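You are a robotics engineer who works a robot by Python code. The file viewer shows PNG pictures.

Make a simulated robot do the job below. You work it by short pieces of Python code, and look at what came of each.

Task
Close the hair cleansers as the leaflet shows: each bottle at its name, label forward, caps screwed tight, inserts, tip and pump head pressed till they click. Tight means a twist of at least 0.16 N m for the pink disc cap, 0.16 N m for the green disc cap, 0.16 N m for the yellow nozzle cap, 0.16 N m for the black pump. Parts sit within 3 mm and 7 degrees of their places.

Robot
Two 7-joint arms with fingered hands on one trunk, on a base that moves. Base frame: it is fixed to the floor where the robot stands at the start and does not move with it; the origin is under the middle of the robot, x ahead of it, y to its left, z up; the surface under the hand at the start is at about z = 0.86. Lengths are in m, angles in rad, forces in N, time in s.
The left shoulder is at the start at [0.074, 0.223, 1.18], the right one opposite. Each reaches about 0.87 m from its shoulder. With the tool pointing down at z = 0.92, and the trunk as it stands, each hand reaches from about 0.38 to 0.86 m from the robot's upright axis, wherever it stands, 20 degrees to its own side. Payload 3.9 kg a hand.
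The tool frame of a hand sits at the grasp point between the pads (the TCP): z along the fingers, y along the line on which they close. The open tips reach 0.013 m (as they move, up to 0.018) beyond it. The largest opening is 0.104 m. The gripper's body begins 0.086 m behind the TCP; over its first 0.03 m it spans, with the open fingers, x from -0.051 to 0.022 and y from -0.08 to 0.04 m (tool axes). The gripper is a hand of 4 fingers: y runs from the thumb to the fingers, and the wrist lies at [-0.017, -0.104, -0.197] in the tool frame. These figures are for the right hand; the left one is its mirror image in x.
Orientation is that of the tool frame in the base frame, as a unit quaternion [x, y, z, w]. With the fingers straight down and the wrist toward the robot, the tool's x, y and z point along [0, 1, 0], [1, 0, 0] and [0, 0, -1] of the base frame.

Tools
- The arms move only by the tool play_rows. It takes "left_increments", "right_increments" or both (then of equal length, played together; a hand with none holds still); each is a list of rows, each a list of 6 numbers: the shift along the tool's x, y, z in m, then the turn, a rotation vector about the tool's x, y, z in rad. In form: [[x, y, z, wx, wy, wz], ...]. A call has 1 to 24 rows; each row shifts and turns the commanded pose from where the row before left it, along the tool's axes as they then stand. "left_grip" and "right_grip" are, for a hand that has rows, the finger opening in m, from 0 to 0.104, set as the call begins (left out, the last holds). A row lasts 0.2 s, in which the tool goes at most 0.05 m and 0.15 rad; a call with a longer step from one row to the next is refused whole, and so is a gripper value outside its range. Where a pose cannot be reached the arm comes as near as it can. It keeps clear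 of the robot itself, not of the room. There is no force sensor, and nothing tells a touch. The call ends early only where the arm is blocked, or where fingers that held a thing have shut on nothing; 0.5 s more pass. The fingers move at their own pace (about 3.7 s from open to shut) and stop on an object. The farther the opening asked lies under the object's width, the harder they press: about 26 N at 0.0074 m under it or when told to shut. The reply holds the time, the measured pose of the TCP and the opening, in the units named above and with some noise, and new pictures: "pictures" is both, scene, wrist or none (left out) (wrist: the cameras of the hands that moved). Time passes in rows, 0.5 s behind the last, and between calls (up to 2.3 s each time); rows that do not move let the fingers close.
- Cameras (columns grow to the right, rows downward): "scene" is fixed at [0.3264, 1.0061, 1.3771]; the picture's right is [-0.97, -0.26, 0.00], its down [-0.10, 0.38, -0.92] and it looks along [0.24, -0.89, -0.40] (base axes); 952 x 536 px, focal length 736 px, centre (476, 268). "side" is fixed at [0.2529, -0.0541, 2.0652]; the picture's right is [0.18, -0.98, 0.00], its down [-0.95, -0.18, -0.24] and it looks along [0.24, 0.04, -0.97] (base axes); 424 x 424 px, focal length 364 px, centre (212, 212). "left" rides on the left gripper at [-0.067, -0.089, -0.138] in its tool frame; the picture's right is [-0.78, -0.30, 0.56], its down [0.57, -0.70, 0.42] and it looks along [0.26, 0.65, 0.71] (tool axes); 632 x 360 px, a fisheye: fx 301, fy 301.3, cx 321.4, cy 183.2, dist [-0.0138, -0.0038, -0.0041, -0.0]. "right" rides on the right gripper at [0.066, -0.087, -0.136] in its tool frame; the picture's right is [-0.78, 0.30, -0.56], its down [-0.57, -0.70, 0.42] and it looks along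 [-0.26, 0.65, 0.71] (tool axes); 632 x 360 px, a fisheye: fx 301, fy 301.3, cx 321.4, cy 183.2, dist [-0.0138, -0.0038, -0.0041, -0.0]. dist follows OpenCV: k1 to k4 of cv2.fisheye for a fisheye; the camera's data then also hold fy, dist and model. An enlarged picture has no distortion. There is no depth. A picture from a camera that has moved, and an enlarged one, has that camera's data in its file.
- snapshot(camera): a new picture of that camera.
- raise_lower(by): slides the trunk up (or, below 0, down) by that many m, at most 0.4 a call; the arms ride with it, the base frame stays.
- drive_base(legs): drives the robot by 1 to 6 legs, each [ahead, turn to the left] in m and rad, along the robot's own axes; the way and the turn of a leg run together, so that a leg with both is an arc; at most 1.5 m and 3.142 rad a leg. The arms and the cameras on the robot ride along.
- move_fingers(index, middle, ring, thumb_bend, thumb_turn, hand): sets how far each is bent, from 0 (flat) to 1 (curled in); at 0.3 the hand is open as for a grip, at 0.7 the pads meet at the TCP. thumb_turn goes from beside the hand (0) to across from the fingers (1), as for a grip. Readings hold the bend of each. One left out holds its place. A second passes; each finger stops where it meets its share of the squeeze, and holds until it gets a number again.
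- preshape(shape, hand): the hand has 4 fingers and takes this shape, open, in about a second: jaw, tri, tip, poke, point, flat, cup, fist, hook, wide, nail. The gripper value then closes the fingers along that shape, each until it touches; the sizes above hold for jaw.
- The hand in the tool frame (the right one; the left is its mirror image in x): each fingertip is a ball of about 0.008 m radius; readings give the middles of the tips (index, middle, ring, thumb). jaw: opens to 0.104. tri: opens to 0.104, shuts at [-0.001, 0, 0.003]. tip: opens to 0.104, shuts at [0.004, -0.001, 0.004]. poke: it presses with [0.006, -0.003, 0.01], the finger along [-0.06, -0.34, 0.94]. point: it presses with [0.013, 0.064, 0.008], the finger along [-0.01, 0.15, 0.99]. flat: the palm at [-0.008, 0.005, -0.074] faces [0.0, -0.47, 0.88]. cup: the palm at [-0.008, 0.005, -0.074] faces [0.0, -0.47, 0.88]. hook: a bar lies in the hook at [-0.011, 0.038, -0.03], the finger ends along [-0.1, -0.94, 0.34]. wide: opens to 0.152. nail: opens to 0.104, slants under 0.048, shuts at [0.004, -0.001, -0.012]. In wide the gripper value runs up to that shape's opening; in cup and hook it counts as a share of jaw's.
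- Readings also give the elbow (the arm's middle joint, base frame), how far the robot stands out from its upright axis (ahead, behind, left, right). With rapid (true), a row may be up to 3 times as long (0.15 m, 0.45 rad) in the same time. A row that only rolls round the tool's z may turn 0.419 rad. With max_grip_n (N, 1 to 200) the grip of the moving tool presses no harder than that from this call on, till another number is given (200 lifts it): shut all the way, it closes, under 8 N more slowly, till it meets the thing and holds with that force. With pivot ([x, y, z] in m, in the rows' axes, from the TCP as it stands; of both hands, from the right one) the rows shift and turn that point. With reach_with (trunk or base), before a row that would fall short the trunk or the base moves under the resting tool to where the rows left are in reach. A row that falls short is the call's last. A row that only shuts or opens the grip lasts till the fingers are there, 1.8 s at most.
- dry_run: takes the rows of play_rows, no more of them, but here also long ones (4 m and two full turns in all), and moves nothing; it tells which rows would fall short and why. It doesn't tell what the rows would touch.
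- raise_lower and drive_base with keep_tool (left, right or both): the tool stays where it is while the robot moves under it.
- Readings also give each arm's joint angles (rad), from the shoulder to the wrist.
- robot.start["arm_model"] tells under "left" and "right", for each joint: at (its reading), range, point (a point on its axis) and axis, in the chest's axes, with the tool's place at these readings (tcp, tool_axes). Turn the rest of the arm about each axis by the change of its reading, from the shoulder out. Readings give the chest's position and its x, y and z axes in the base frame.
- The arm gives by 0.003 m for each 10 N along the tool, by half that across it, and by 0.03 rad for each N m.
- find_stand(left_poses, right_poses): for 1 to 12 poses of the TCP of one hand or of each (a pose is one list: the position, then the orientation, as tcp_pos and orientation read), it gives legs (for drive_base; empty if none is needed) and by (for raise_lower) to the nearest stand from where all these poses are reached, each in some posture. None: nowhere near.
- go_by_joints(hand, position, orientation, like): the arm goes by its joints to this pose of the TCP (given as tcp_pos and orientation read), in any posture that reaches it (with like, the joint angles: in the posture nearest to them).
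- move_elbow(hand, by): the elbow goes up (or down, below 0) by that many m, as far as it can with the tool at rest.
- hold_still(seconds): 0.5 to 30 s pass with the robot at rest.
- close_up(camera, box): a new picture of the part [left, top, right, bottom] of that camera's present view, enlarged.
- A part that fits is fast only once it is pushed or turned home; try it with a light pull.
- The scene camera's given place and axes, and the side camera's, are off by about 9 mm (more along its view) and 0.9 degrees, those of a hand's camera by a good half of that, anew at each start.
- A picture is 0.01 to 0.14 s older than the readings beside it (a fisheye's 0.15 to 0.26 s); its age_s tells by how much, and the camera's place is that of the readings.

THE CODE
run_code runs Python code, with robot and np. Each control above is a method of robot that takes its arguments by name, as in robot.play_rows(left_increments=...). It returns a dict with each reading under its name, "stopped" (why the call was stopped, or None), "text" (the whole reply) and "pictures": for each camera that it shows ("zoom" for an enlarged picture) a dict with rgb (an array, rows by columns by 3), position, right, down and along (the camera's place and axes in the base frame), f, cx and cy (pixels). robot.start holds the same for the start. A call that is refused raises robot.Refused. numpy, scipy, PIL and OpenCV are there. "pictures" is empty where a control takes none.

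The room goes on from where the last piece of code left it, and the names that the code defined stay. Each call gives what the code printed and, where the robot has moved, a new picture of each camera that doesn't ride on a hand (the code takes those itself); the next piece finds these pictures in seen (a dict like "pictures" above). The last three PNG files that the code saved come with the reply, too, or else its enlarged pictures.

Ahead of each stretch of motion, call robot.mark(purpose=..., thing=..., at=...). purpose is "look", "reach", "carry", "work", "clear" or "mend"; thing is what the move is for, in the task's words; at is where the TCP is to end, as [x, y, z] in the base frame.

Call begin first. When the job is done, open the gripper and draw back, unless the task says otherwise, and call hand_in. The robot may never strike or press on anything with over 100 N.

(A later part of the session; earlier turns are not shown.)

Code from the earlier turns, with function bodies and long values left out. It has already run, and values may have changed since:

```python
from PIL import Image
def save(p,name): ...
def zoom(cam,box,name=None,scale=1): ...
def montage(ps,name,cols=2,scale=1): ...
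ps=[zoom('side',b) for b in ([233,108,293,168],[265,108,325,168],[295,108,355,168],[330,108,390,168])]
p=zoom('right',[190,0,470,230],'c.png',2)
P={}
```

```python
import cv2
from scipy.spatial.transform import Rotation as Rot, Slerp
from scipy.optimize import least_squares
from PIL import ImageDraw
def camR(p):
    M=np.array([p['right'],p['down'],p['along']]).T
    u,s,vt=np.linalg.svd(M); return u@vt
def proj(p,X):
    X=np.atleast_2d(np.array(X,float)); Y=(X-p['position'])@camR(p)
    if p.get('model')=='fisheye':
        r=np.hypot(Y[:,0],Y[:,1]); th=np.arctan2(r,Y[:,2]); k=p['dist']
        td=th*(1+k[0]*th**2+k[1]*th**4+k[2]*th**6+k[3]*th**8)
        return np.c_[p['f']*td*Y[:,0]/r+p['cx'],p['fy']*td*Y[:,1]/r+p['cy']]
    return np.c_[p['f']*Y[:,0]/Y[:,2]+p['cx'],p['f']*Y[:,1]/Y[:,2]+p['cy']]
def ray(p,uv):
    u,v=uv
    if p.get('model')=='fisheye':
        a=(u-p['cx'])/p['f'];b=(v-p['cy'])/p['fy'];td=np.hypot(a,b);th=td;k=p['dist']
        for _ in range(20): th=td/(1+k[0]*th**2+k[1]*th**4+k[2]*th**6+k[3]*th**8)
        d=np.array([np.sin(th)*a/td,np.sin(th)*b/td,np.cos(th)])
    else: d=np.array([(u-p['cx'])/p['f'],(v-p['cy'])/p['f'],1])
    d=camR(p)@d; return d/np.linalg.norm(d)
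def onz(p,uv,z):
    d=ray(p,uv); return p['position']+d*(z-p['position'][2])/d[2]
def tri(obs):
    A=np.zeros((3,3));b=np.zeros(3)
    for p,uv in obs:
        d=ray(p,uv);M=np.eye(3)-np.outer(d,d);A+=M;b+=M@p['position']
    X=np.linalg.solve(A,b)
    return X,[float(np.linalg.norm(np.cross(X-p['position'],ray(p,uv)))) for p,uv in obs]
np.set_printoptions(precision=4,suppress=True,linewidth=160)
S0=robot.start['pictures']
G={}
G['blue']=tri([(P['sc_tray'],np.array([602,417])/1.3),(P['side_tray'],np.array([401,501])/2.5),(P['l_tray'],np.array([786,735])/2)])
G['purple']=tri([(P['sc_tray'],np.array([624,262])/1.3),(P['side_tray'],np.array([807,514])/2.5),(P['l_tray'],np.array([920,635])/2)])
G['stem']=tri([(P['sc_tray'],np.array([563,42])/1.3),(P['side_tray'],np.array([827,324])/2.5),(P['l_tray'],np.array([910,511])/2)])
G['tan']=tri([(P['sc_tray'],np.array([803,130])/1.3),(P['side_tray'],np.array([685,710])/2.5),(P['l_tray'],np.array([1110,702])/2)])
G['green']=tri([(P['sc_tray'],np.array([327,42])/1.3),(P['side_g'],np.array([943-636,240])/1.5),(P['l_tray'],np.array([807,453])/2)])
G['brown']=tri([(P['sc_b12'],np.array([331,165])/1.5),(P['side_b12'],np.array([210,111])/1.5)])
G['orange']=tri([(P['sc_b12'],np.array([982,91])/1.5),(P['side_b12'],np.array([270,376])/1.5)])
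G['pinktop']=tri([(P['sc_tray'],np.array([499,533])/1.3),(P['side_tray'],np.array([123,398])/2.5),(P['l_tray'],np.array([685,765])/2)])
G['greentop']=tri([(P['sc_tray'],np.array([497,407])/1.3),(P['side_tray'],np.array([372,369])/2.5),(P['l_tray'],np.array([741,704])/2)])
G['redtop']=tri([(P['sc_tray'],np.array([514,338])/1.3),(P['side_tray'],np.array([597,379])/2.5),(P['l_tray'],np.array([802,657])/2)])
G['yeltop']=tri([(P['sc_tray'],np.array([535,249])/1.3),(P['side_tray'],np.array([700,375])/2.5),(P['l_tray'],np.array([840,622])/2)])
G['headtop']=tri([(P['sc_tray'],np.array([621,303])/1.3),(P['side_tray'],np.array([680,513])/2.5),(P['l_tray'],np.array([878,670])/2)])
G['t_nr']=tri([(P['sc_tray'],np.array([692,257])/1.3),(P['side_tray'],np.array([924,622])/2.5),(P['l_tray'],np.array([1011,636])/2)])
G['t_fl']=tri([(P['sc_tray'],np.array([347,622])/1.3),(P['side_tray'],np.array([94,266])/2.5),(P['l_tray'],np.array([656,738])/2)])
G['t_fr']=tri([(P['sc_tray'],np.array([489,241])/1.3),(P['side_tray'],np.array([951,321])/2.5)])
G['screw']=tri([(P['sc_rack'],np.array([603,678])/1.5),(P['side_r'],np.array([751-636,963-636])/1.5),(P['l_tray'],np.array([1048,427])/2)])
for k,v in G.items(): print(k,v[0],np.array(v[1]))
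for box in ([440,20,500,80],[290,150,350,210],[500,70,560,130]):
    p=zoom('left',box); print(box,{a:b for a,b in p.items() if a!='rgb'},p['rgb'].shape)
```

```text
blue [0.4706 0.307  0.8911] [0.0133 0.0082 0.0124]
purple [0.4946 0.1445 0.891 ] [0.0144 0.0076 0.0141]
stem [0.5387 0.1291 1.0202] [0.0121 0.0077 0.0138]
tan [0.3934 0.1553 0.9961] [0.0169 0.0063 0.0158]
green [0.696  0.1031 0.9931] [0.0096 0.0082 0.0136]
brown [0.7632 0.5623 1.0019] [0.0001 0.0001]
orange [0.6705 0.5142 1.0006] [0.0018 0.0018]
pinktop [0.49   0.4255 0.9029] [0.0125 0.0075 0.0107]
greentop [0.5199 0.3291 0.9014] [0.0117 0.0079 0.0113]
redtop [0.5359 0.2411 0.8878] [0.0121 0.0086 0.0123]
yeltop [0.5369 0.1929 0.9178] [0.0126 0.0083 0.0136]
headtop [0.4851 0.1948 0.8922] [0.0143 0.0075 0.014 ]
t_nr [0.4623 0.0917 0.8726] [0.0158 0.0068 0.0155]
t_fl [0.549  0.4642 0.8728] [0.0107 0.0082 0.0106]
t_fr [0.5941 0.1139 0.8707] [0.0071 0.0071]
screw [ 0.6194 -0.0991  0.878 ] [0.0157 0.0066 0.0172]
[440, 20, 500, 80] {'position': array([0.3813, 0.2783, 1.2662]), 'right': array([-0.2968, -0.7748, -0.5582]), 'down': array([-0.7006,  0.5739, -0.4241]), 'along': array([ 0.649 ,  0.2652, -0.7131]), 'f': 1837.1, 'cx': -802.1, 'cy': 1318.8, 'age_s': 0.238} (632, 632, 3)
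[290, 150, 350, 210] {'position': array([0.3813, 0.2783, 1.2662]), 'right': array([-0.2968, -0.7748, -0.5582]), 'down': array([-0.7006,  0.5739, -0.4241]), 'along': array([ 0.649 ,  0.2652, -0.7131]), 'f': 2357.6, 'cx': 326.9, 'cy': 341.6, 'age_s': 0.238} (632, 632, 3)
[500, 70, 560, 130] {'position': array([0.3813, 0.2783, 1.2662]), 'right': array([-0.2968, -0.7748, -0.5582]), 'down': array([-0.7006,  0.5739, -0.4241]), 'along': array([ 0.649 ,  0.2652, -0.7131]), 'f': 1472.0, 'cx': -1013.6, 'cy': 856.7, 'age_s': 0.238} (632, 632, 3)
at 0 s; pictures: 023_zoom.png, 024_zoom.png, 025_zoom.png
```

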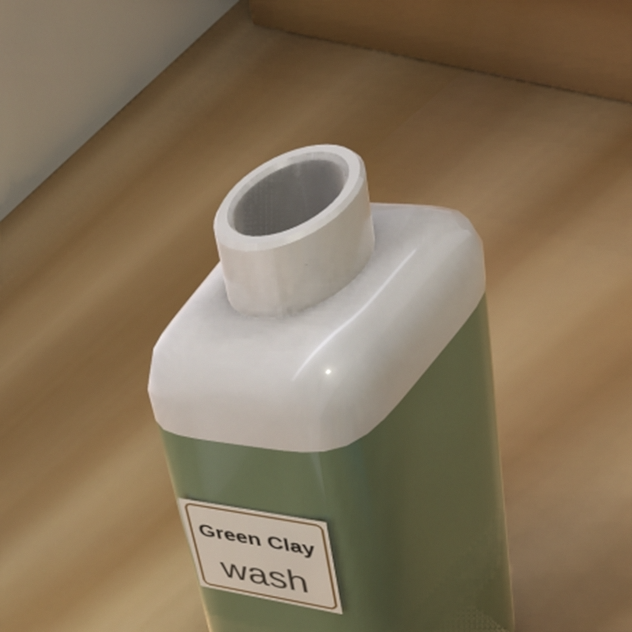

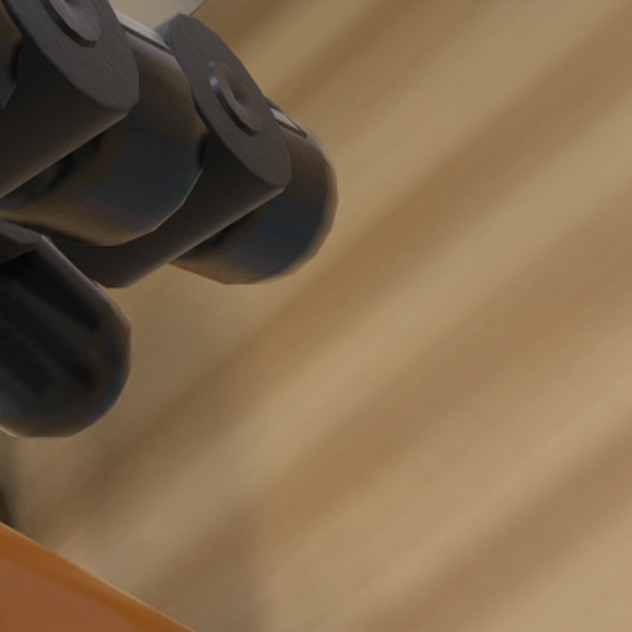

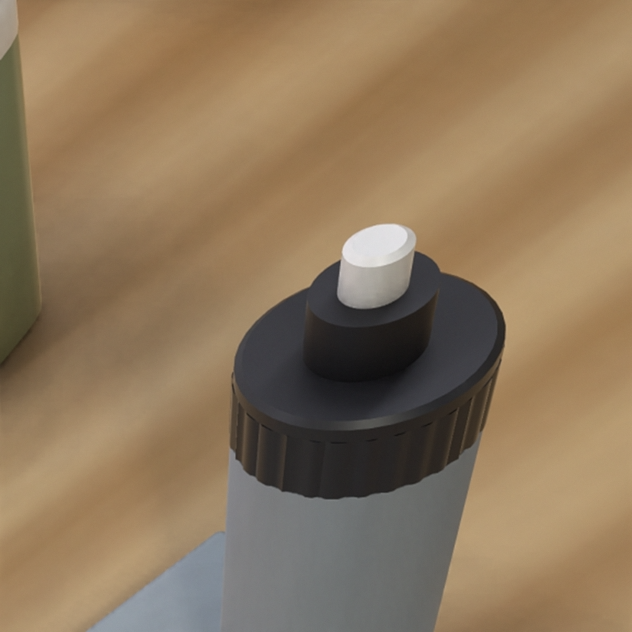

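```python
CAL={k:np.zeros(6) for k in ('scene','side','left','right')}
def camname(p):
    return p['cam']
def zoom(cam,box,name=None,scale=1):
    z=robot.close_up(camera=cam,box=[float(b) for b in box]); p=z['pictures']['zoom']; p['cam']=cam
    if name:
        im=Image.fromarray(p['rgb'])
        if scale!=1: im=im.resize((int(im.width*scale),int(im.height*scale)),Image.LANCZOS)
        im.save(name)
    return p
def snap(cam):
    p=robot.snapshot(camera=cam)['pictures'][cam]; p['cam']=cam; return p
for k in P: P[k]['cam']={'sc':'scene','side':'side','l':'left','r':'right'}[k.split('_')[0]]
for k in S0: S0[k]['cam']=k
def cor(p,cal=None):
    c=(cal or CAL)[p['cam']]; R=camR(p); q=dict(p)
    q['position']=p['position']+R@c[:3]; R2=R@Rot.from_rotvec(c[3:]).as_matrix()
    q['right'],q['down'],q['along']=R2.T
    return q
def tips(r,h):
    R=Rot.from_quat(r[h+'_orientation']); return np.array(r[h+'_tcp_pos'])+R.apply(np.array(r[h+'_fingertips']))
P['r_all']=zoom('right',[60,60,380,360],'a.png',2)
P['sc_rh']=zoom('scene',[400,30,600,140],'b.png',1.5)
P['sc_leaf']=zoom('scene',[270,20,470,290],'c.png',1.5)
print(P['r_all']['f'])
```

```text
357.5
at 0 s; pictures: a.png, b.png, c.png
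```

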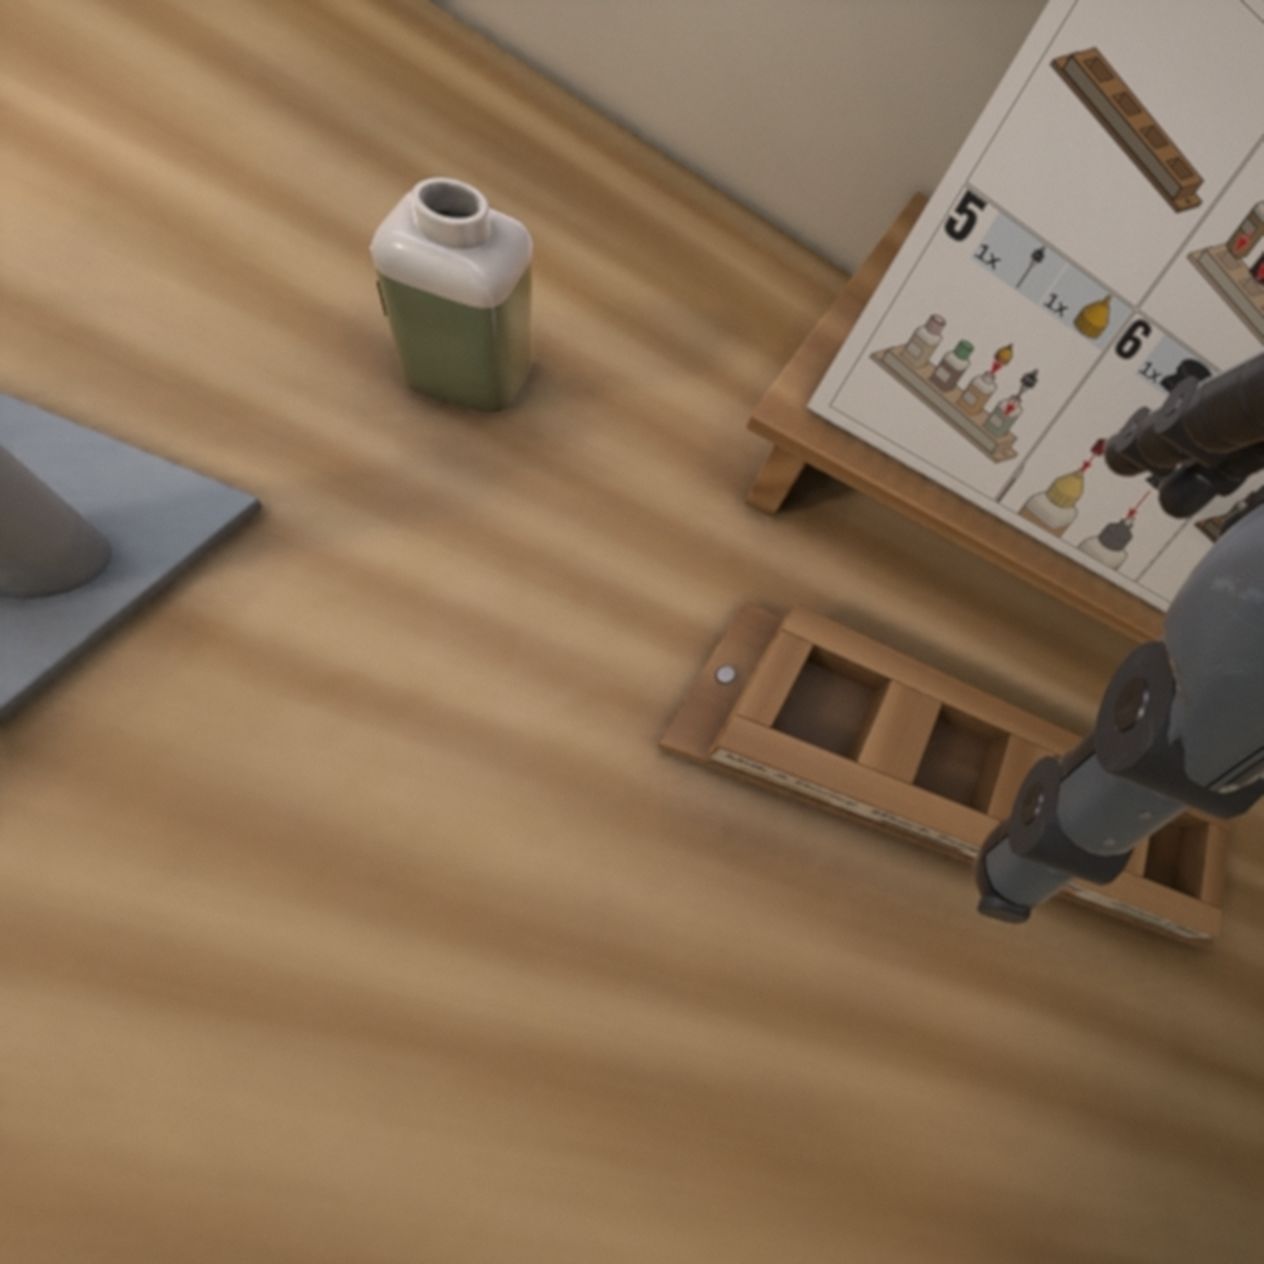

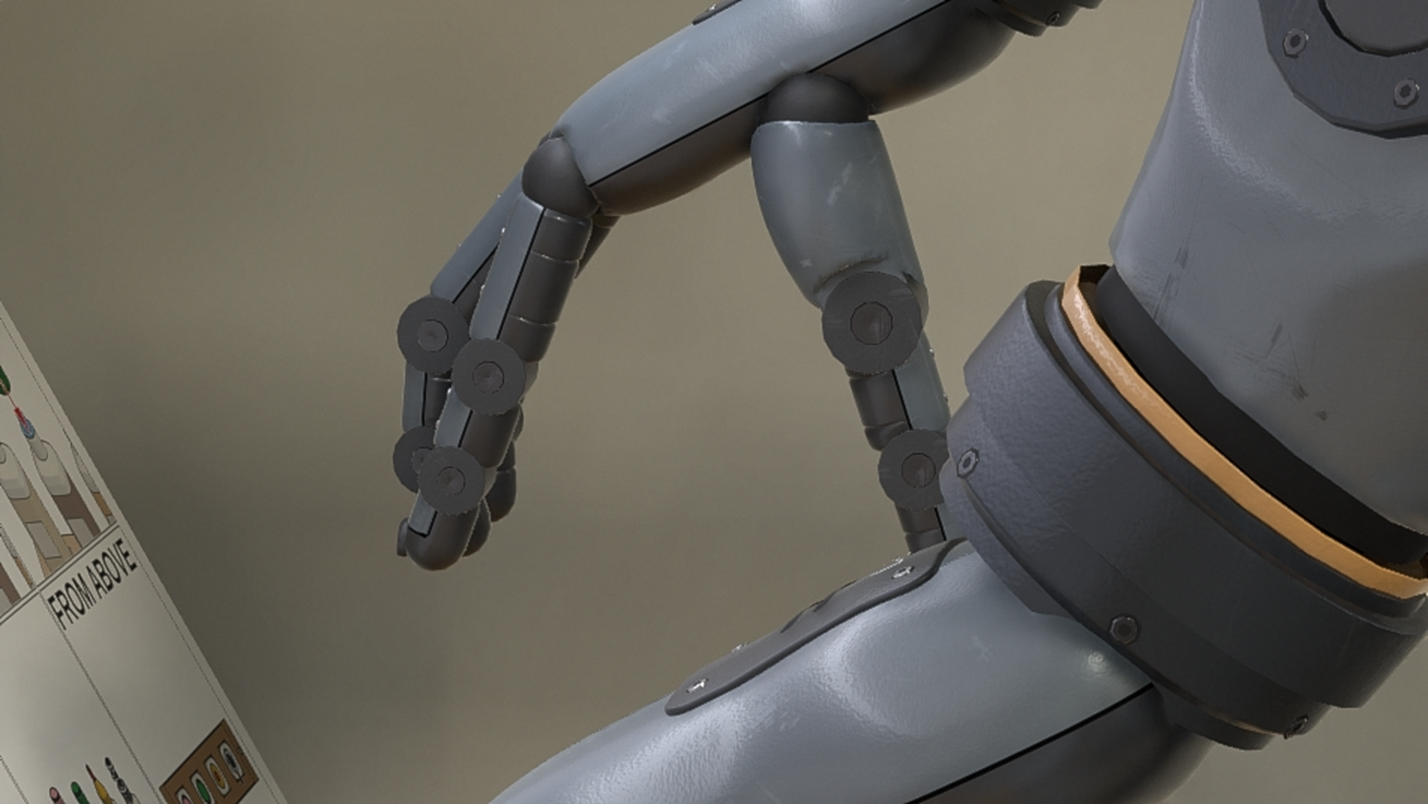

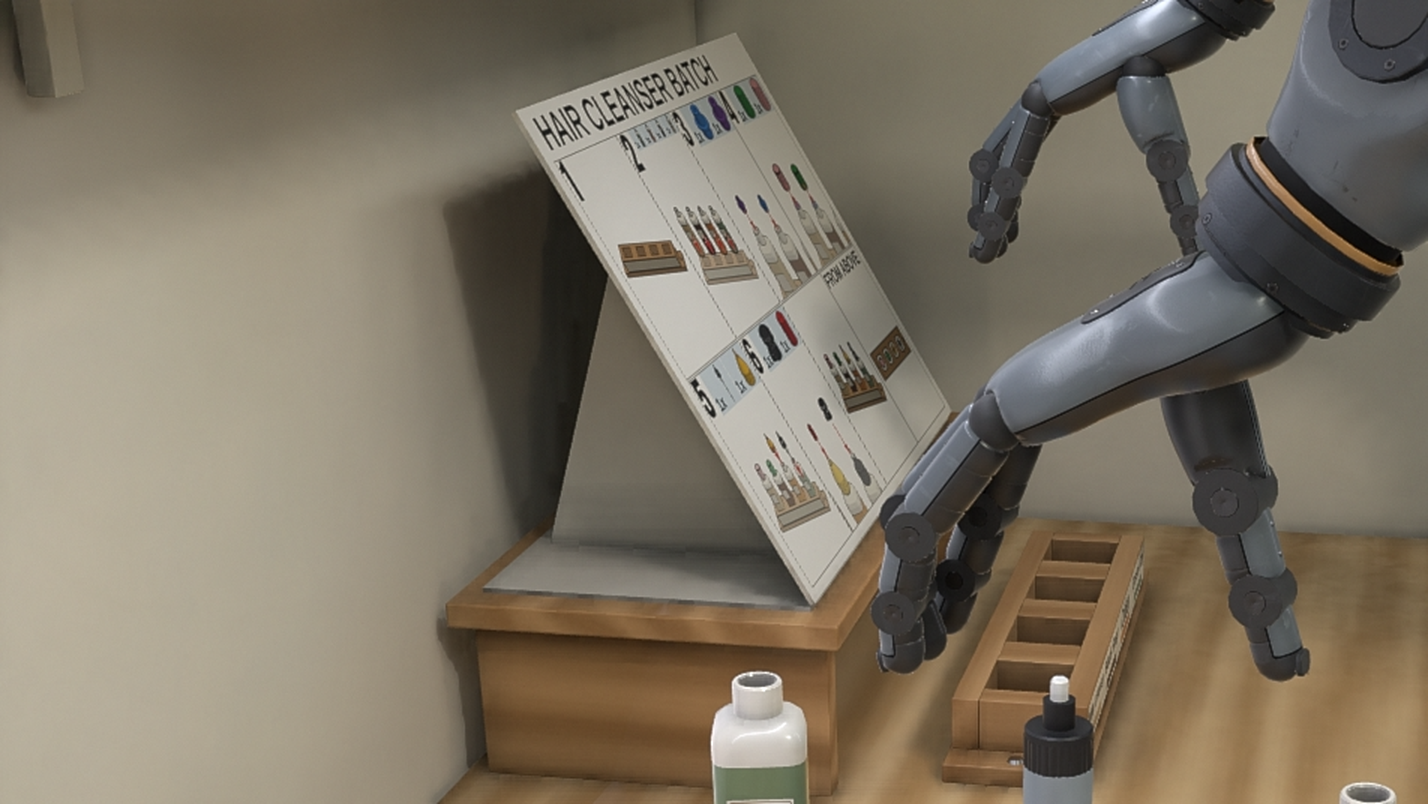

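```python
OBS=[]  # (point, picture(no rgb), uv, sigma_angle)
KNOWN={}
def strip(p): return {k:v for k,v in p.items() if k!='rgb'}
def ob(n,p,uv,s=1.0,sig=1.5): OBS.append((n,strip(p),np.array(uv,float)/s,sig/s/p['f']))
for n,a,b,c in [('blue',(602,417),(401,501),(786,735)),('purple',(624,262),(807,514),(920,635)),('stem',(563,42),(827,324),(910,511)),('tan',(803,130),(685,710),(1110,702)),
 ('pinktop',(499,533),(123,398),(685,765)),('greentop',(497,407),(372,369),(741,704)),('redtop',(514,338),(597,379),(802,657)),('yeltop',(535,249),(700,375),(840,622)),('headtop',(621,303),(680,513),(878,670)),('t_nr',(692,257),(924,622),(1011,636)),('t_fl',(347,622),(94,266),(656,738))]:
    ob(n,P['sc_tray'],a,1.3);ob(n,P['side_tray'],b,2.5);ob(n,P['l_tray'],c,2)
ob('green',P['sc_tray'],(327,42),1.3);ob('green',P['side_g'],(943-636,240),1.5);ob('green',P['l_tray'],(807,453),2);ob('green',P['r_all'],(451,199),2)
ob('t_fr',P['sc_tray'],(489,241),1.3);ob('t_fr',P['side_tray'],(951,321),2.5);ob('t_fr',P['r_all'],(256,498),2)
ob('screw',P['sc_rack'],(603,678),1.5);ob('screw',P['side_r'],(751-636,963-636),1.5);ob('screw',P['l_tray'],(1048,427),2);ob('screw',P['r_all'],(725,674),2)
ob('brown',P['sc_b12'],(331,165),1.5);ob('brown',P['side_b12'],(210,111),1.5)
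ob('orange',P['sc_b12'],(982,91),1.5);ob('orange',P['side_b12'],(270,376),1.5)
ob('leaf_bl',P['sc_leaf'],(813,588),1.5);ob('leaf_bl',P['r_all'],(831,407),2);ob('leaf_bl',P['l_tray'],(929,340),2,3)
ob('p1_fr',P['sc_rack'],(555,416),1.5);ob('p1_fr',P['r_all'],(890,680),2)
ob('p2_fr',P['sc_rack'],(609,296),1.5);ob('p2_fr',P['r_all'],(1010,734),2)
ob('p2_nr',P['sc_rack'],(807,307),1.5);ob('p2_nr',P['r_all'],(986,815),2)
ob('p4_nr',P['sc_rack'],(881,100),1.5);ob('p4_nr',P['r_all'],(1201,901),2)
ob('rk_nl',P['sc_rack'],(799,541),1.5);ob('rk_nl',P['r_all'],(716,745),2);ob('rk_nl',P['side_r'],(786-636,1047-636),1.5)
tl=tips(robot.start,'left');tr=tips(robot.start,'right')
for i in range(4): KNOWN['L%d'%i]=tl[i];KNOWN['R%d'%i]=tr[i]
ob('L3',P['sc_rack'],(1313,412),1.5,4);ob('L2',P['sc_rack'],(302,398),1.5,4);ob('R0',P['sc_rh'],(435,541),1.5,3)
ob('R0',P['r_all'],(1130,450),2,3);ob('R1',P['r_all'],(1185,492),2,3);ob('R3',P['r_all'],(1015,875),2,5)
ob('L0',P['l_tray'],(618,612),2,3);ob('L1',P['l_tray'],(594,630),2,3);ob('L3',P['l_tray'],(675,827),2,3)
SAMEZ=[['t_nr','t_fl','t_fr'],['tan','green','brown','orange'],['blue','purple'],['pinktop','greentop'],['p1_fr','p2_fr','p2_nr','p4_nr','rk_nl']]
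PT={}
def BA(verbose=True,ksig=0.0007):
    names=sorted({o[0] for o in OBS}); cams=list(CAL)
    X0=[]
    for n in names:
        if n in KNOWN: X0.append(KNOWN[n])
        elif n in PT: X0.append(PT[n])
        else: X0.append(tri([(cor(o[1]),o[2]) for o in OBS if o[0]==n])[0])
    idx={n:i for i,n in enumerate(names)}
    oi=np.array([idx[o[0]] for o in OBS]); ci=np.array([cams.index(o[1]['cam']) for o in OBS])
    Rn=np.array([camR(o[1]) for o in OBS]); Pn=np.array([o[1]['position'] for o in OBS])
    D=np.array([camR(o[1]).T@ray(o[1],o[2]) for o in OBS]); sg=np.array([np.hypot(o[3],0.0002 if o[1]['cam'] in('scene','side') else 0.0008) for o in OBS])
    E1=np.cross([0,1,0],D);E1/=np.linalg.norm(E1,axis=1)[:,None];E2=np.cross(D,E1)
    def ang(x):
        c=x[:24].reshape(4,6);X=x[24:].reshape(-1,3)
        Y=np.einsum('nji,nj->ni',Rn,X[oi]-Pn)-c[ci,:3]
        Y=Rot.from_rotvec(c[ci,3:]).inv().apply(Y); d=np.linalg.norm(Y,axis=1);Y=Y/d[:,None]
        return np.c_[(Y*E1).sum(1),(Y*E2).sum(1)],d
    def res(x):
        c=x[:24].reshape(4,6);X=x[24:].reshape(-1,3)
        r=[(ang(x)[0]/sg[:,None]).ravel()]
        for k,cc in zip(cams,c):
            s=1 if k in('scene','side') else .55
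            r.append(cc/(s*np.array([.007,.007,.012,.012,.012,.012])))
        for n in names:
            if n in KNOWN: r.append((X[idx[n]]-KNOWN[n])/ksig)
        for g in SAMEZ:
            z=np.array([X[idx[n],2] for n in g if n in idx])
            if len(z): r.append((z-z.mean())/.0002)
        return np.concatenate(r)
    s=least_squares(res,np.r_[np.concatenate([CAL[k] for k in cams]),np.ravel(X0)],loss='soft_l1',f_scale=2,x_scale=.01)
    cov=np.linalg.inv(s.jac.T@s.jac); sd=np.sqrt(np.diag(cov))
    for i,k in enumerate(cams): CAL[k]=s.x[6*i:6*i+6].copy(); print(k,CAL[k],sd[6*i:6*i+6])
    a,d=ang(s.x)
    for n in names:
        PT[n]=s.x[24:].reshape(-1,3)[idx[n]]
        if verbose: print(n,PT[n],'sd',(sd[24:].reshape(-1,3)[idx[n]]*1000).round(1),[(o[1]['cam'][:2],round(float(np.linalg.norm(a[j])*d[j]*1000),1)) for j,o in enumerate(OBS) if o[0]==n], (PT[n]-KNOWN[n]) if n in KNOWN else '')
    print('cost',s.cost,len(OBS))
BA()
```

```text
scene [ 0.0091 -0.0045 -0.0208 -0.001   0.001  -0.0062] [0.0019 0.0014 0.0039 0.0016 0.0021 0.0024]
side [ 0.002   0.004   0.013   0.0076  0.0055 -0.0021] [0.0052 0.0045 0.0038 0.0038 0.0043 0.0023]
left [ 0.0005 -0.0009  0.0167 -0.     -0.0096 -0.0076] [0.0015 0.0015 0.0018 0.0043 0.0052 0.0039]
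right [ 0.0017 -0.0005 -0.0107  0.0072 -0.0027 -0.0084] [0.0012 0.0013 0.0017 0.0047 0.0046 0.003 ]
L0 [0.5286 0.3341 1.1252] sd [0.7 0.7 0.7] [('le', 3.2)] [0.0002 0.     0.0003]
L1 [0.5294 0.3557 1.1242] sd [0.7 0.7 0.7] [('le', 3.6)] [0.0002 0.     0.0003]
L2 [0.5293 0.3804 1.1282] sd [0.6 0.7 0.6] [('sc', 0.1)] [-0.0002 -0.     -0.0001]
L3 [0.4101 0.3457 1.1265] sd [0.6 0.7 0.6] [('sc', 0.3), ('le', 0.4)] [ 0.0003  0.0001 -0.0003]
R0 [ 0.6588 -0.1545  1.1551] sd [0.7 0.6 0.6] [('sc', 0.8), ('ri', 0.1)] [-0.0004  0.     -0.0004]
R1 [ 0.6591 -0.177   1.1545] sd [0.7 0.6 0.7] [('ri', 0.5)] [ 0.0002 -0.      0.0002]
R3 [ 0.5403 -0.1659  1.1573] sd [0.7 0.6 0.7] [('ri', 0.7)] [-0.0002 -0.0001 -0.    ]
blue [0.4731 0.3031 0.8897] sd [1.  1.5 1.3] [('sc', 0.2), ('si', 0.2), ('le', 0.8)] 
brown [0.7701 0.5546 0.9928] sd [1.6 2.  1. ] [('sc', 0.1), ('si', 0.2)] 
green [0.6981 0.1026 0.9928] sd [1.  1.4 1. ] [('sc', 0.7), ('si', 0.4), ('le', 1.3), ('ri', 0.9)] 
greentop [0.5221 0.3248 0.9006] sd [1.  1.5 1.3] [('sc', 0.2), ('si', 0.1), ('le', 0.3)] 
headtop [0.4883 0.1918 0.8911] sd [1.  1.4 1.5] [('sc', 0.1), ('si', 0.2), ('le', 1.2)] 
leaf_bl [ 0.7306 -0.0616  0.9811] sd [1.3 1.5 1.4] [('sc', 0.3), ('ri', 0.4), ('le', 1.4)] 
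orange [0.6747 0.5043 0.9928] sd [1.3 1.8 1. ] [('sc', 0.1), ('si', 0.3)] 
p1_fr [ 0.6557 -0.1722  0.9048] sd [1.3 1.7 1.4] [('sc', 0.1), ('ri', 0.5)] 
p2_fr [ 0.665  -0.251   0.9048] sd [1.4 2.  1.4] [('sc', 0.1), ('ri', 0.5)] 
p2_nr [ 0.6183 -0.2567  0.9048] sd [1.3 2.  1.4] [('sc', 0.1), ('ri', 0.3)] 
p4_nr [ 0.6369 -0.4133  0.9048] sd [1.6 2.9 1.4] [('sc', 0.1), ('ri', 0.3)] 
pinktop [0.4925 0.4199 0.9006] sd [1.1 1.7 1.3] [('sc', 0.5), ('si', 0.4), ('le', 0.9)] 
purple [0.4977 0.142  0.8897] sd [1.  1.4 1.3] [('sc', 0.1), ('si', 0.1), ('le', 0.9)] 
redtop [0.538  0.2384 0.8872] sd [1.  1.4 1.5] [('sc', 0.2), ('si', 0.2), ('le', 0.9)] 
rk_nl [ 0.5856 -0.116   0.9048] sd [1.1 1.6 1.4] [('sc', 0.2), ('ri', 1.0), ('si', 0.2)] 
screw [ 0.6241 -0.0997  0.8751] sd [1.2 1.6 1.5] [('sc', 0.1), ('si', 0.3), ('le', 1.8), ('ri', 0.6)] 
stem [0.5406 0.1277 1.0204] sd [0.9 1.5 1.2] [('sc', 0.3), ('si', 0.1), ('le', 1.3)] 
t_fl [0.5516 0.4598 0.8696] sd [1.2 1.8 1.4] [('sc', 0.1), ('si', 0.2), ('le', 2.6)] 
t_fr [0.5935 0.1041 0.8696] sd [1.1 1.5 1.4] [('sc', 0.1), ('si', 0.1), ('ri', 0.3)] 
t_nr [0.4663 0.0892 0.8696] sd [1.1 1.5 1.4] [('sc', 0.7), ('si', 0.3), ('le', 0.4)] 
tan [0.3968 0.1519 0.9928] sd [1.  1.5 1. ] [('sc', 0.7), ('si', 0.2), ('le', 1.2)] 
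yeltop [0.5393 0.1909 0.9178] sd [1.  1.4 1.4] [('sc', 0.1), ('si', 0.0), ('le', 0.8)] 
cost 21.27489570796188 71
at 0 s; pictures: none, as the robot has not moved
```

```python
FULL={k:strip(S0[k]) for k in S0}
SIZE={'scene':(952,536),'side':(424,424),'left':(632,360),'right':(632,360)}
def view(cam,X,half,N=400,up=None,full=None):
    """rectified crop centred on X, +-half metres"""
    X=np.array(X,float)
    full=full or (FULL[cam] if cam in('scene','side') else snap(cam))
    q=cor(full); a=X-q['position'];d=np.linalg.norm(a);a/=d
    if up is None: up=[1,0,0] if cam=='side' else [0,0,1]
    r=np.cross(a,up);r/=np.linalg.norm(r);dn=np.cross(a,r)
    C=np.array([X+half*(i*r+j*dn) for i in(-1,0,1) for j in(-1,0,1)]);uv=proj(q,C)
    W,H=SIZE[cam]; lo=uv.min(0);hi=uv.max(0)
    box=[max(0,np.floor(lo[0])),max(0,np.floor(lo[1])),min(W,np.ceil(hi[0])),min(H,np.ceil(hi[1]))]
    v=dict(position=q['position'],right=r,down=dn,along=a,f=N/2*d/half,cx=N/2,cy=N/2,cam=cam,half=half,X=X,N=N)
    if box[2]-box[0]<4 or box[3]-box[1]<4:
        v['rgb']=np.zeros((N,N,3),np.uint8); return v
    for i,M in ((0,W),(1,H)):
        if box[i+2]-box[i]<16:
            c=min(max((box[i]+box[i+2])/2,8),M-8);box[i]=np.floor(c-8);box[i+2]=np.ceil(c+8)
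    z=zoom(cam,box); v['src']=strip(z)
    u,w=np.meshgrid(np.arange(N)+.5,np.arange(N)+.5)
    Q=q['position']+a+((u-N/2)/v['f'])[...,None]*r+((w-N/2)/v['f'])[...,None]*dn
    m=proj(cor(z),Q.reshape(-1,3)).reshape(N,N,2).astype(np.float32)-.5
    v['rgb']=cv2.remap(z['rgb'],m[...,0],m[...,1],cv2.INTER_CUBIC)
    return v
def circ(c,r,n=48,R=None):
    t=np.linspace(0,2*np.pi,n,endpoint=False);L=np.c_[r*np.cos(t),r*np.sin(t),0*t]
    return np.array(c)+(L if R is None else L@R.T)
def ball(v,c,r=.008):
    a=c-v['position'];a=a/np.linalg.norm(a);e=np.cross(a,v['down']);e/=np.linalg.norm(e)
    return circ(c,r,R=np.array([e,np.cross(a,e),a]).T)
def show(vs,name,cols=3,pts=None,gamma=1.0,cross=True):
    ims=[]
    for i,v in enumerate(vs):
        g=v.get('gamma',gamma)
        im=Image.fromarray((255*(v['rgb']/255.)**g).astype(np.uint8));d=ImageDraw.Draw(im);N=im.width
        if cross:
            for s in(-1,1):
                d.line([N/2+s*4,N/2,N/2+s*10,N/2],fill=(0,255,255));d.line([N/2,N/2+s*4,N/2,N/2+s*10],fill=(0,255,255))
        L=list(v.get('pts',[]))+list(pts or [])
        for k,Q in enumerate(L):
            for u,w in proj(v,Q): d.rectangle([u-1,w-1,u,w],fill=[(255,0,0),(0,255,0),(255,255,0),(255,0,255),(0,255,255)][k%5])
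        d.text((3,3),'%d %s %s %.3fmm/px'%(i,v['cam'],v.get('name',''),2000*v['half']/N),fill=(255,255,0))
        d.rectangle([0,0,N-1,N-1],outline=(0,0,0))
        ims.append({'rgb':np.array(im)})
    montage(ims,name,min(cols,len(ims)))
def vob(n,v,uv,sig=1.5):
    uv=np.array(uv,float)%v['N']
    X=v['position']+ray(v,uv); s=v['src']
    OBS.append((n,s,proj(cor(s,v.get('cal')),X)[0],sig/v['f']))
V=[]
for cam,n in [('left','L0'),('left','L1'),('left','L3'),('right','R0'),('right','R1'),('right','R3'),('scene','L2'),('scene','L3'),('scene','R0')]:
    v=view(cam,KNOWN[n],.02);v['name']=n;v['pts']=[ball(v,KNOWN[n[0]+str(i)]) for i in range(4)];V.append(v)
show(V,'a.png',gamma=.7)
```

```text
at 0 s; pictures: a.png
```

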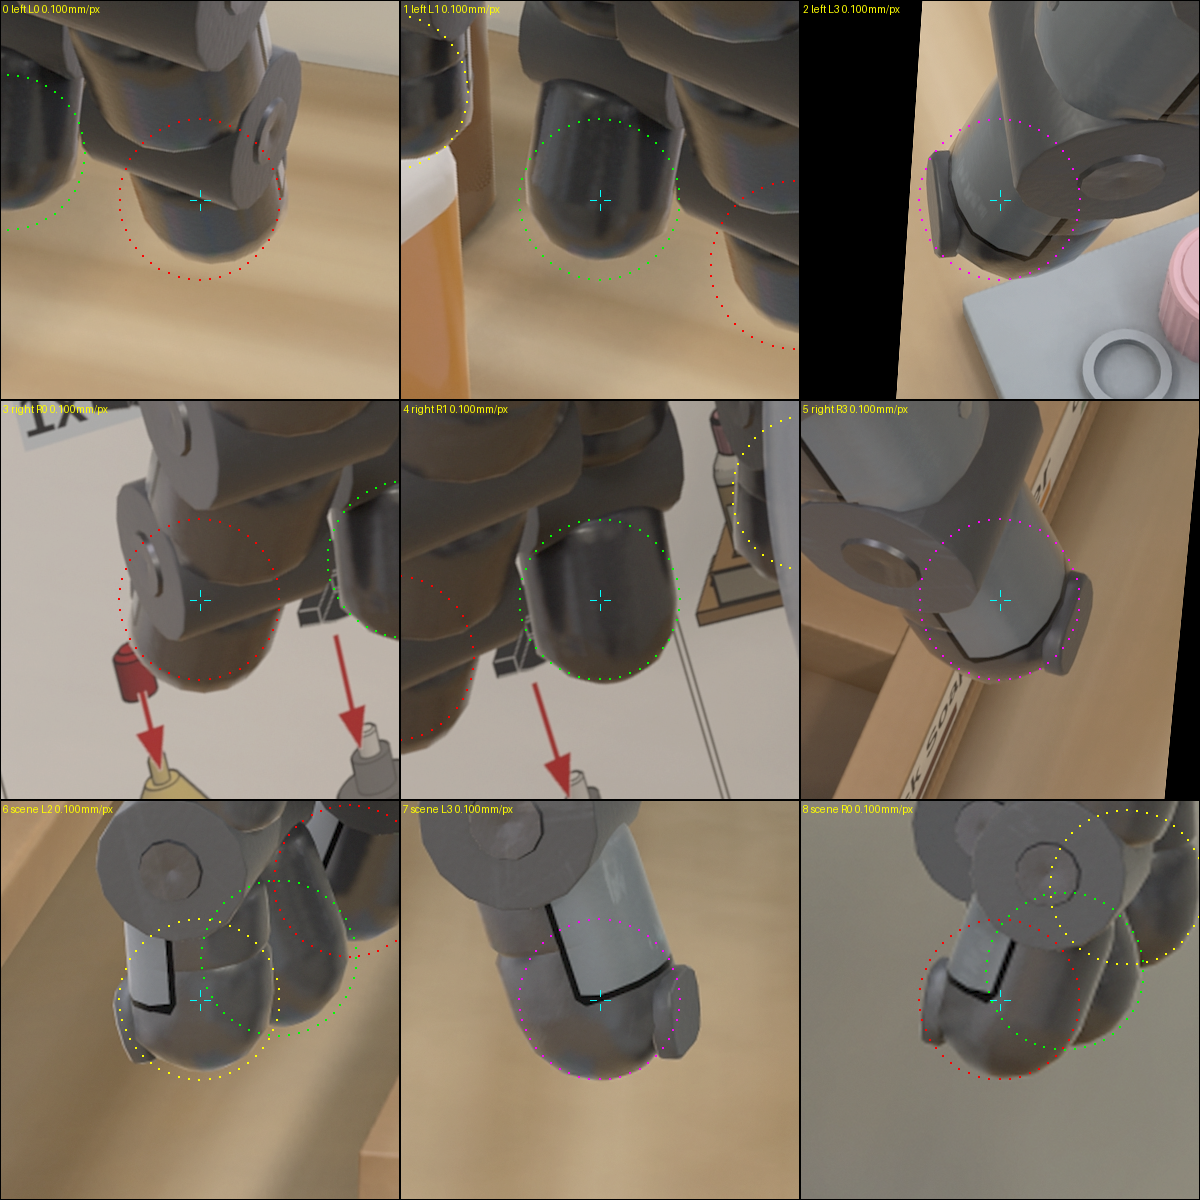

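```python
OLD=list(OBS)
OBS[:]=[o for o in OBS if o[0] not in KNOWN]
for v,uv,s in zip(V,[(210,190),(601,187),(1025,201),(203,616),(601,607),(983,603),(203,1001),(596,1001),(1007,1006)],[3,2,4,3,2,4,2,2,3]): vob(v['name'],v,uv,s)
VV={}
def views(cam,names,fn,half=.015,N=300,cols=4,gamma=.85):
    full=None if cam in('scene','side') else snap(cam)
    L=[]
    for n in names:
        v=view(cam,PT[n],half,N,full=full);v['name']=n;v['cal']={k:c.copy() for k,c in CAL.items()};L.append(v)
    show(L,fn,cols,gamma=gamma);return L
names=['blue','purple','stem','tan','green','t_nr','t_fl','t_fr','screw','leaf_bl','rk_nl','yeltop']
VV['left']=views('left',names+['p1_fr','redtop','headtop','greentop'],'a.png')
VV['scene']=views('scene',names+['p1_fr','p2_fr','p2_nr','p4_nr'],'b.png')
VV['side']=views('side',names+['brown','orange','headtop','redtop'],'c.png')
```

```text
at 0 s; pictures: a.png, b.png, c.png
```

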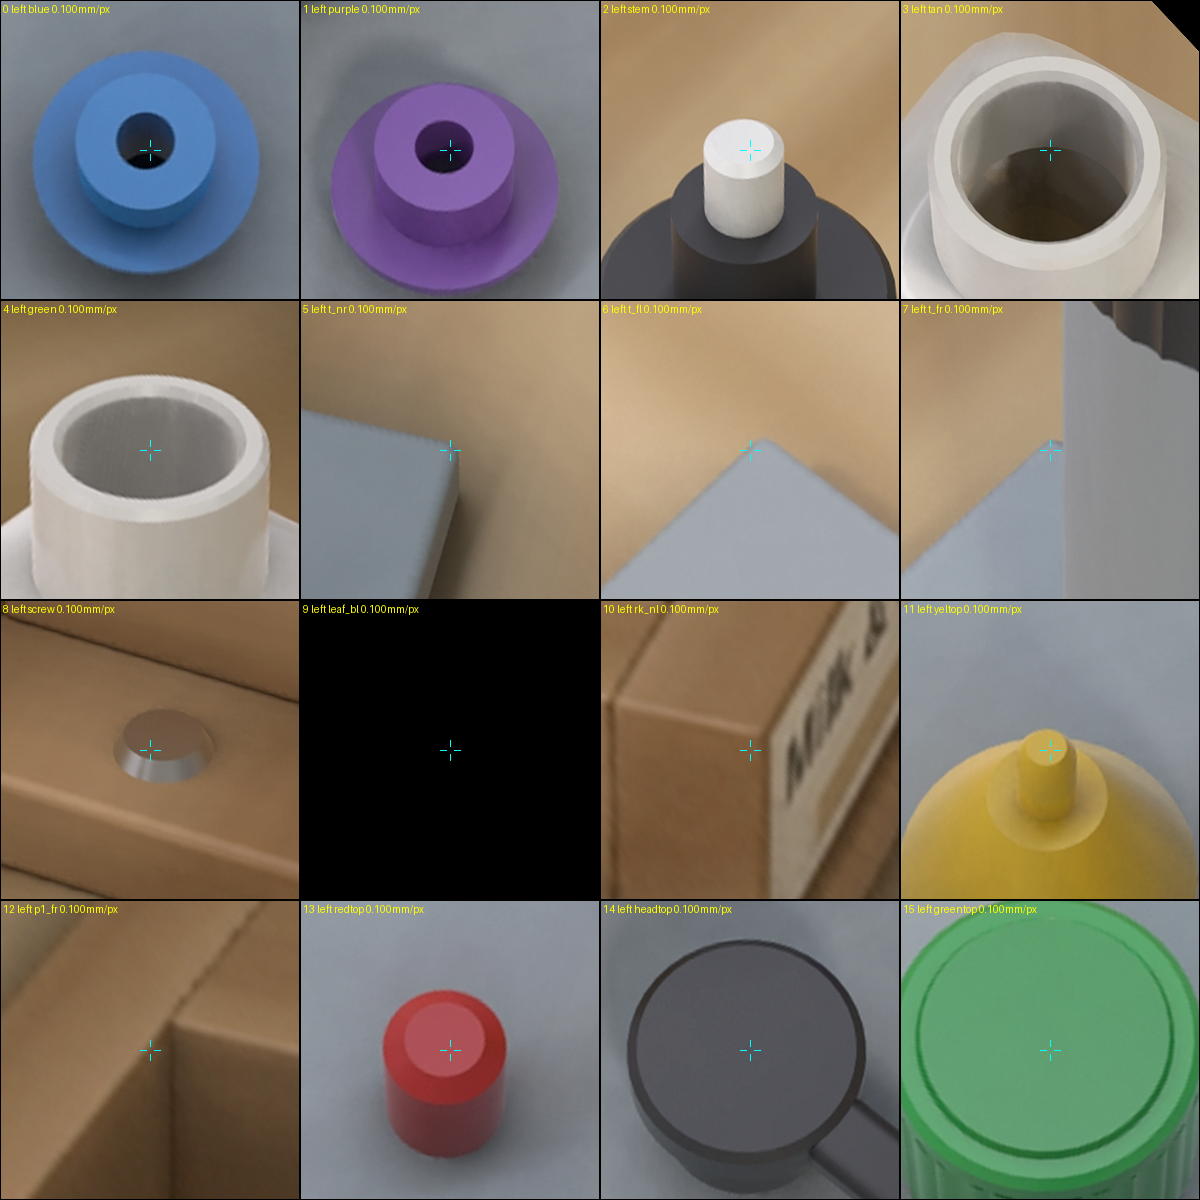

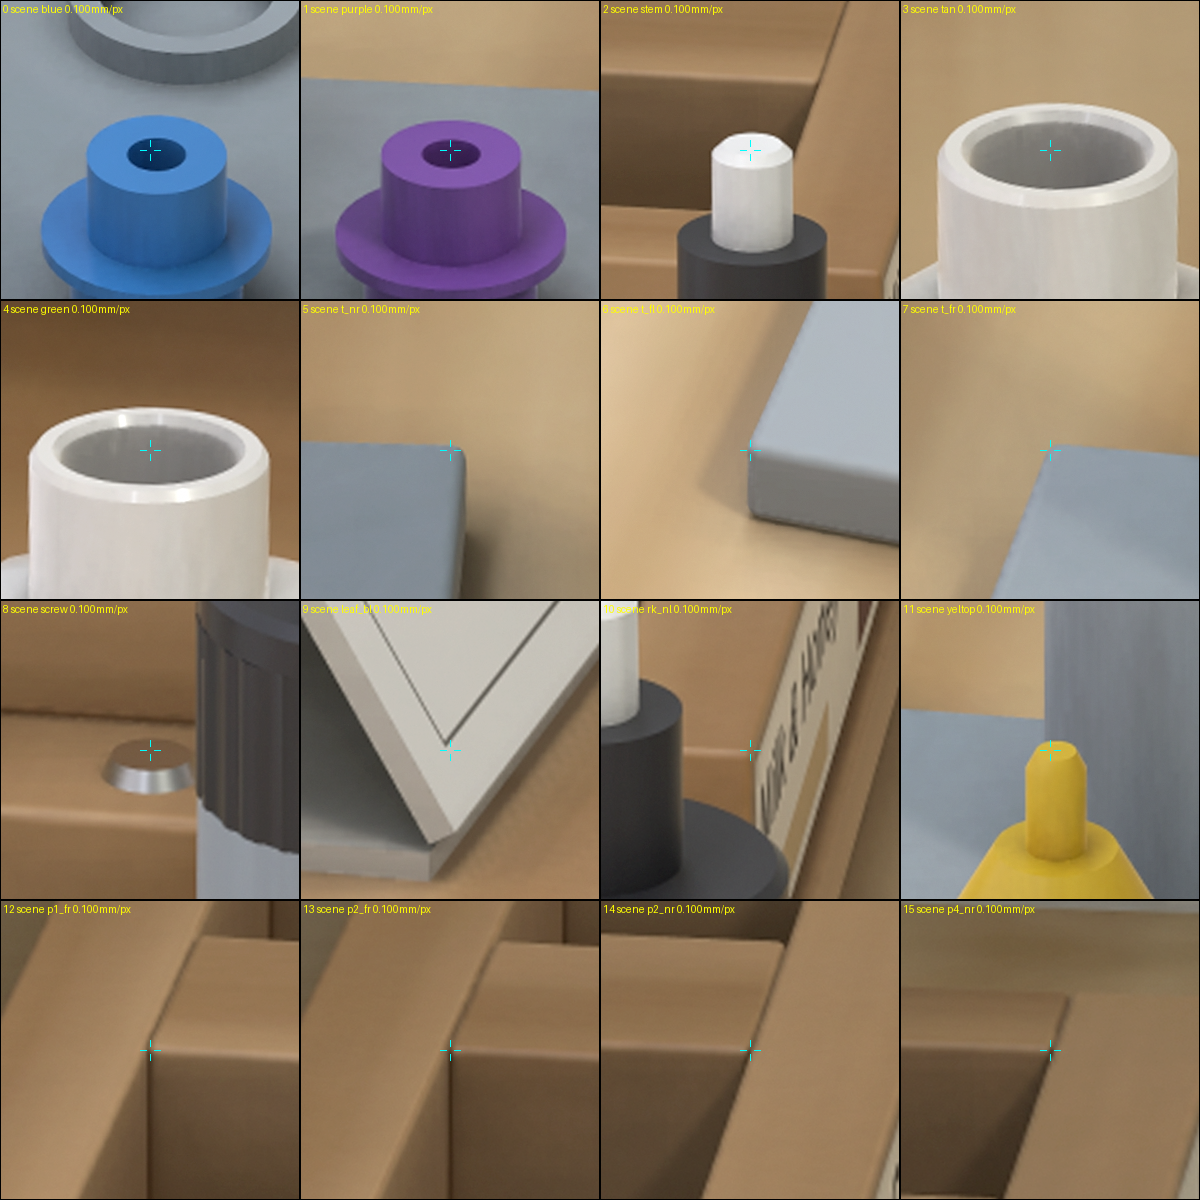

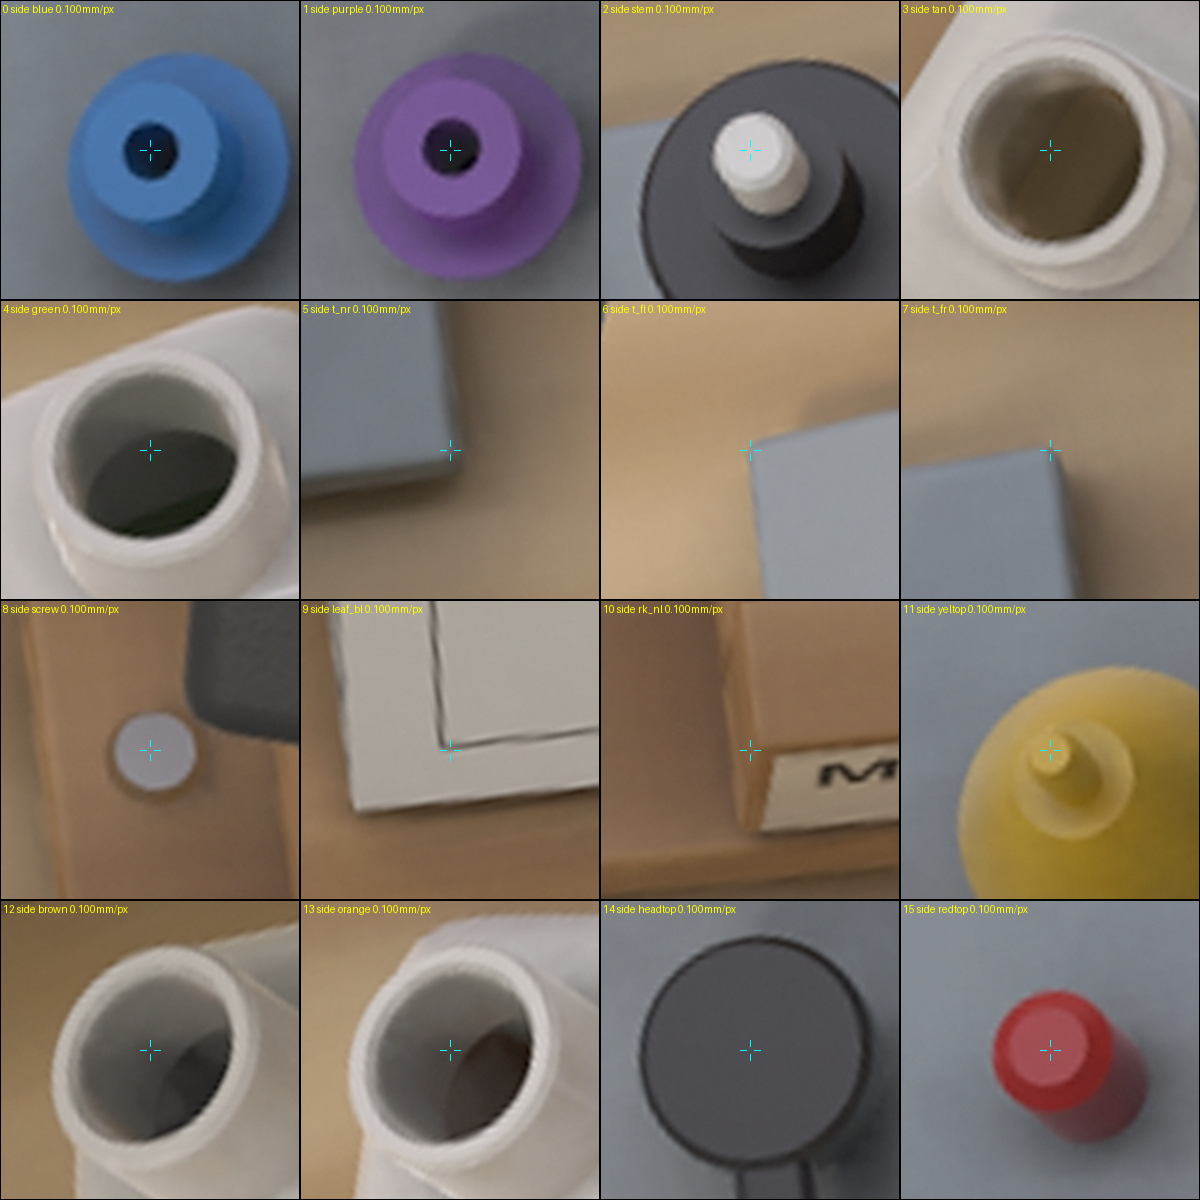

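```python
OBS[:]=[o for o in OBS if o[0] in KNOWN]
def picks(L,uvs,sig=2):
    for v,uv in zip(L,uvs):
        if uv is not None: vob(v['name'],v,uv[:2],uv[2] if len(uv)>2 else sig)
picks(VV['left'],[(146,141),(444.5,147),(744,143),(1047,156),(150,443),(459,446,3),(763,434,3),(1051,436,3),(164,734),None,(770,737,4),(1046,747),(174,1021,3),(444.5,1039),(746.5,1047),(1045,1034)])
picks(VV['scene'],[(157,154.5),(451,154),(752,141),(1057,151),(149.5,449),(467,447,3),(747,449,3),(1049,443,3),(150,755),(446,744),(756,753,4),(1056,749),(148,1052,3),(449,1051,3),(748,1052,3),(1050,1053,3)])
picks(VV['side'],[(151,151),(451.5,147),(753,148),(1052,150),(148,456),(460,463,4),(749,443,3),(1058,446,3),(155,752),(442,747),(765,752,5),(1049,754),(153,1056),(451,1049),(754,1050),(1047,1046)])
VV['right']=views('right',['purple','stem','green','t_nr','t_fr','screw','leaf_bl','rk_nl','p1_fr','p2_fr','p2_nr','p4_nr'],'a.png',gamma=.7)
VV['scene2']=views('scene',['brown','orange','headtop','redtop','greentop','pinktop'],'b.png',half=.02,N=400,cols=3)
VV['m']=views('side',['greentop','pinktop'],'c.png',half=.02,N=400,cols=3)+views('left',['pinktop'],'c.png',half=.02,N=400,cols=3)
show(VV['m'],'c.png')
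```

```text
at 0 s; pictures: a.png, b.png, c.png
```

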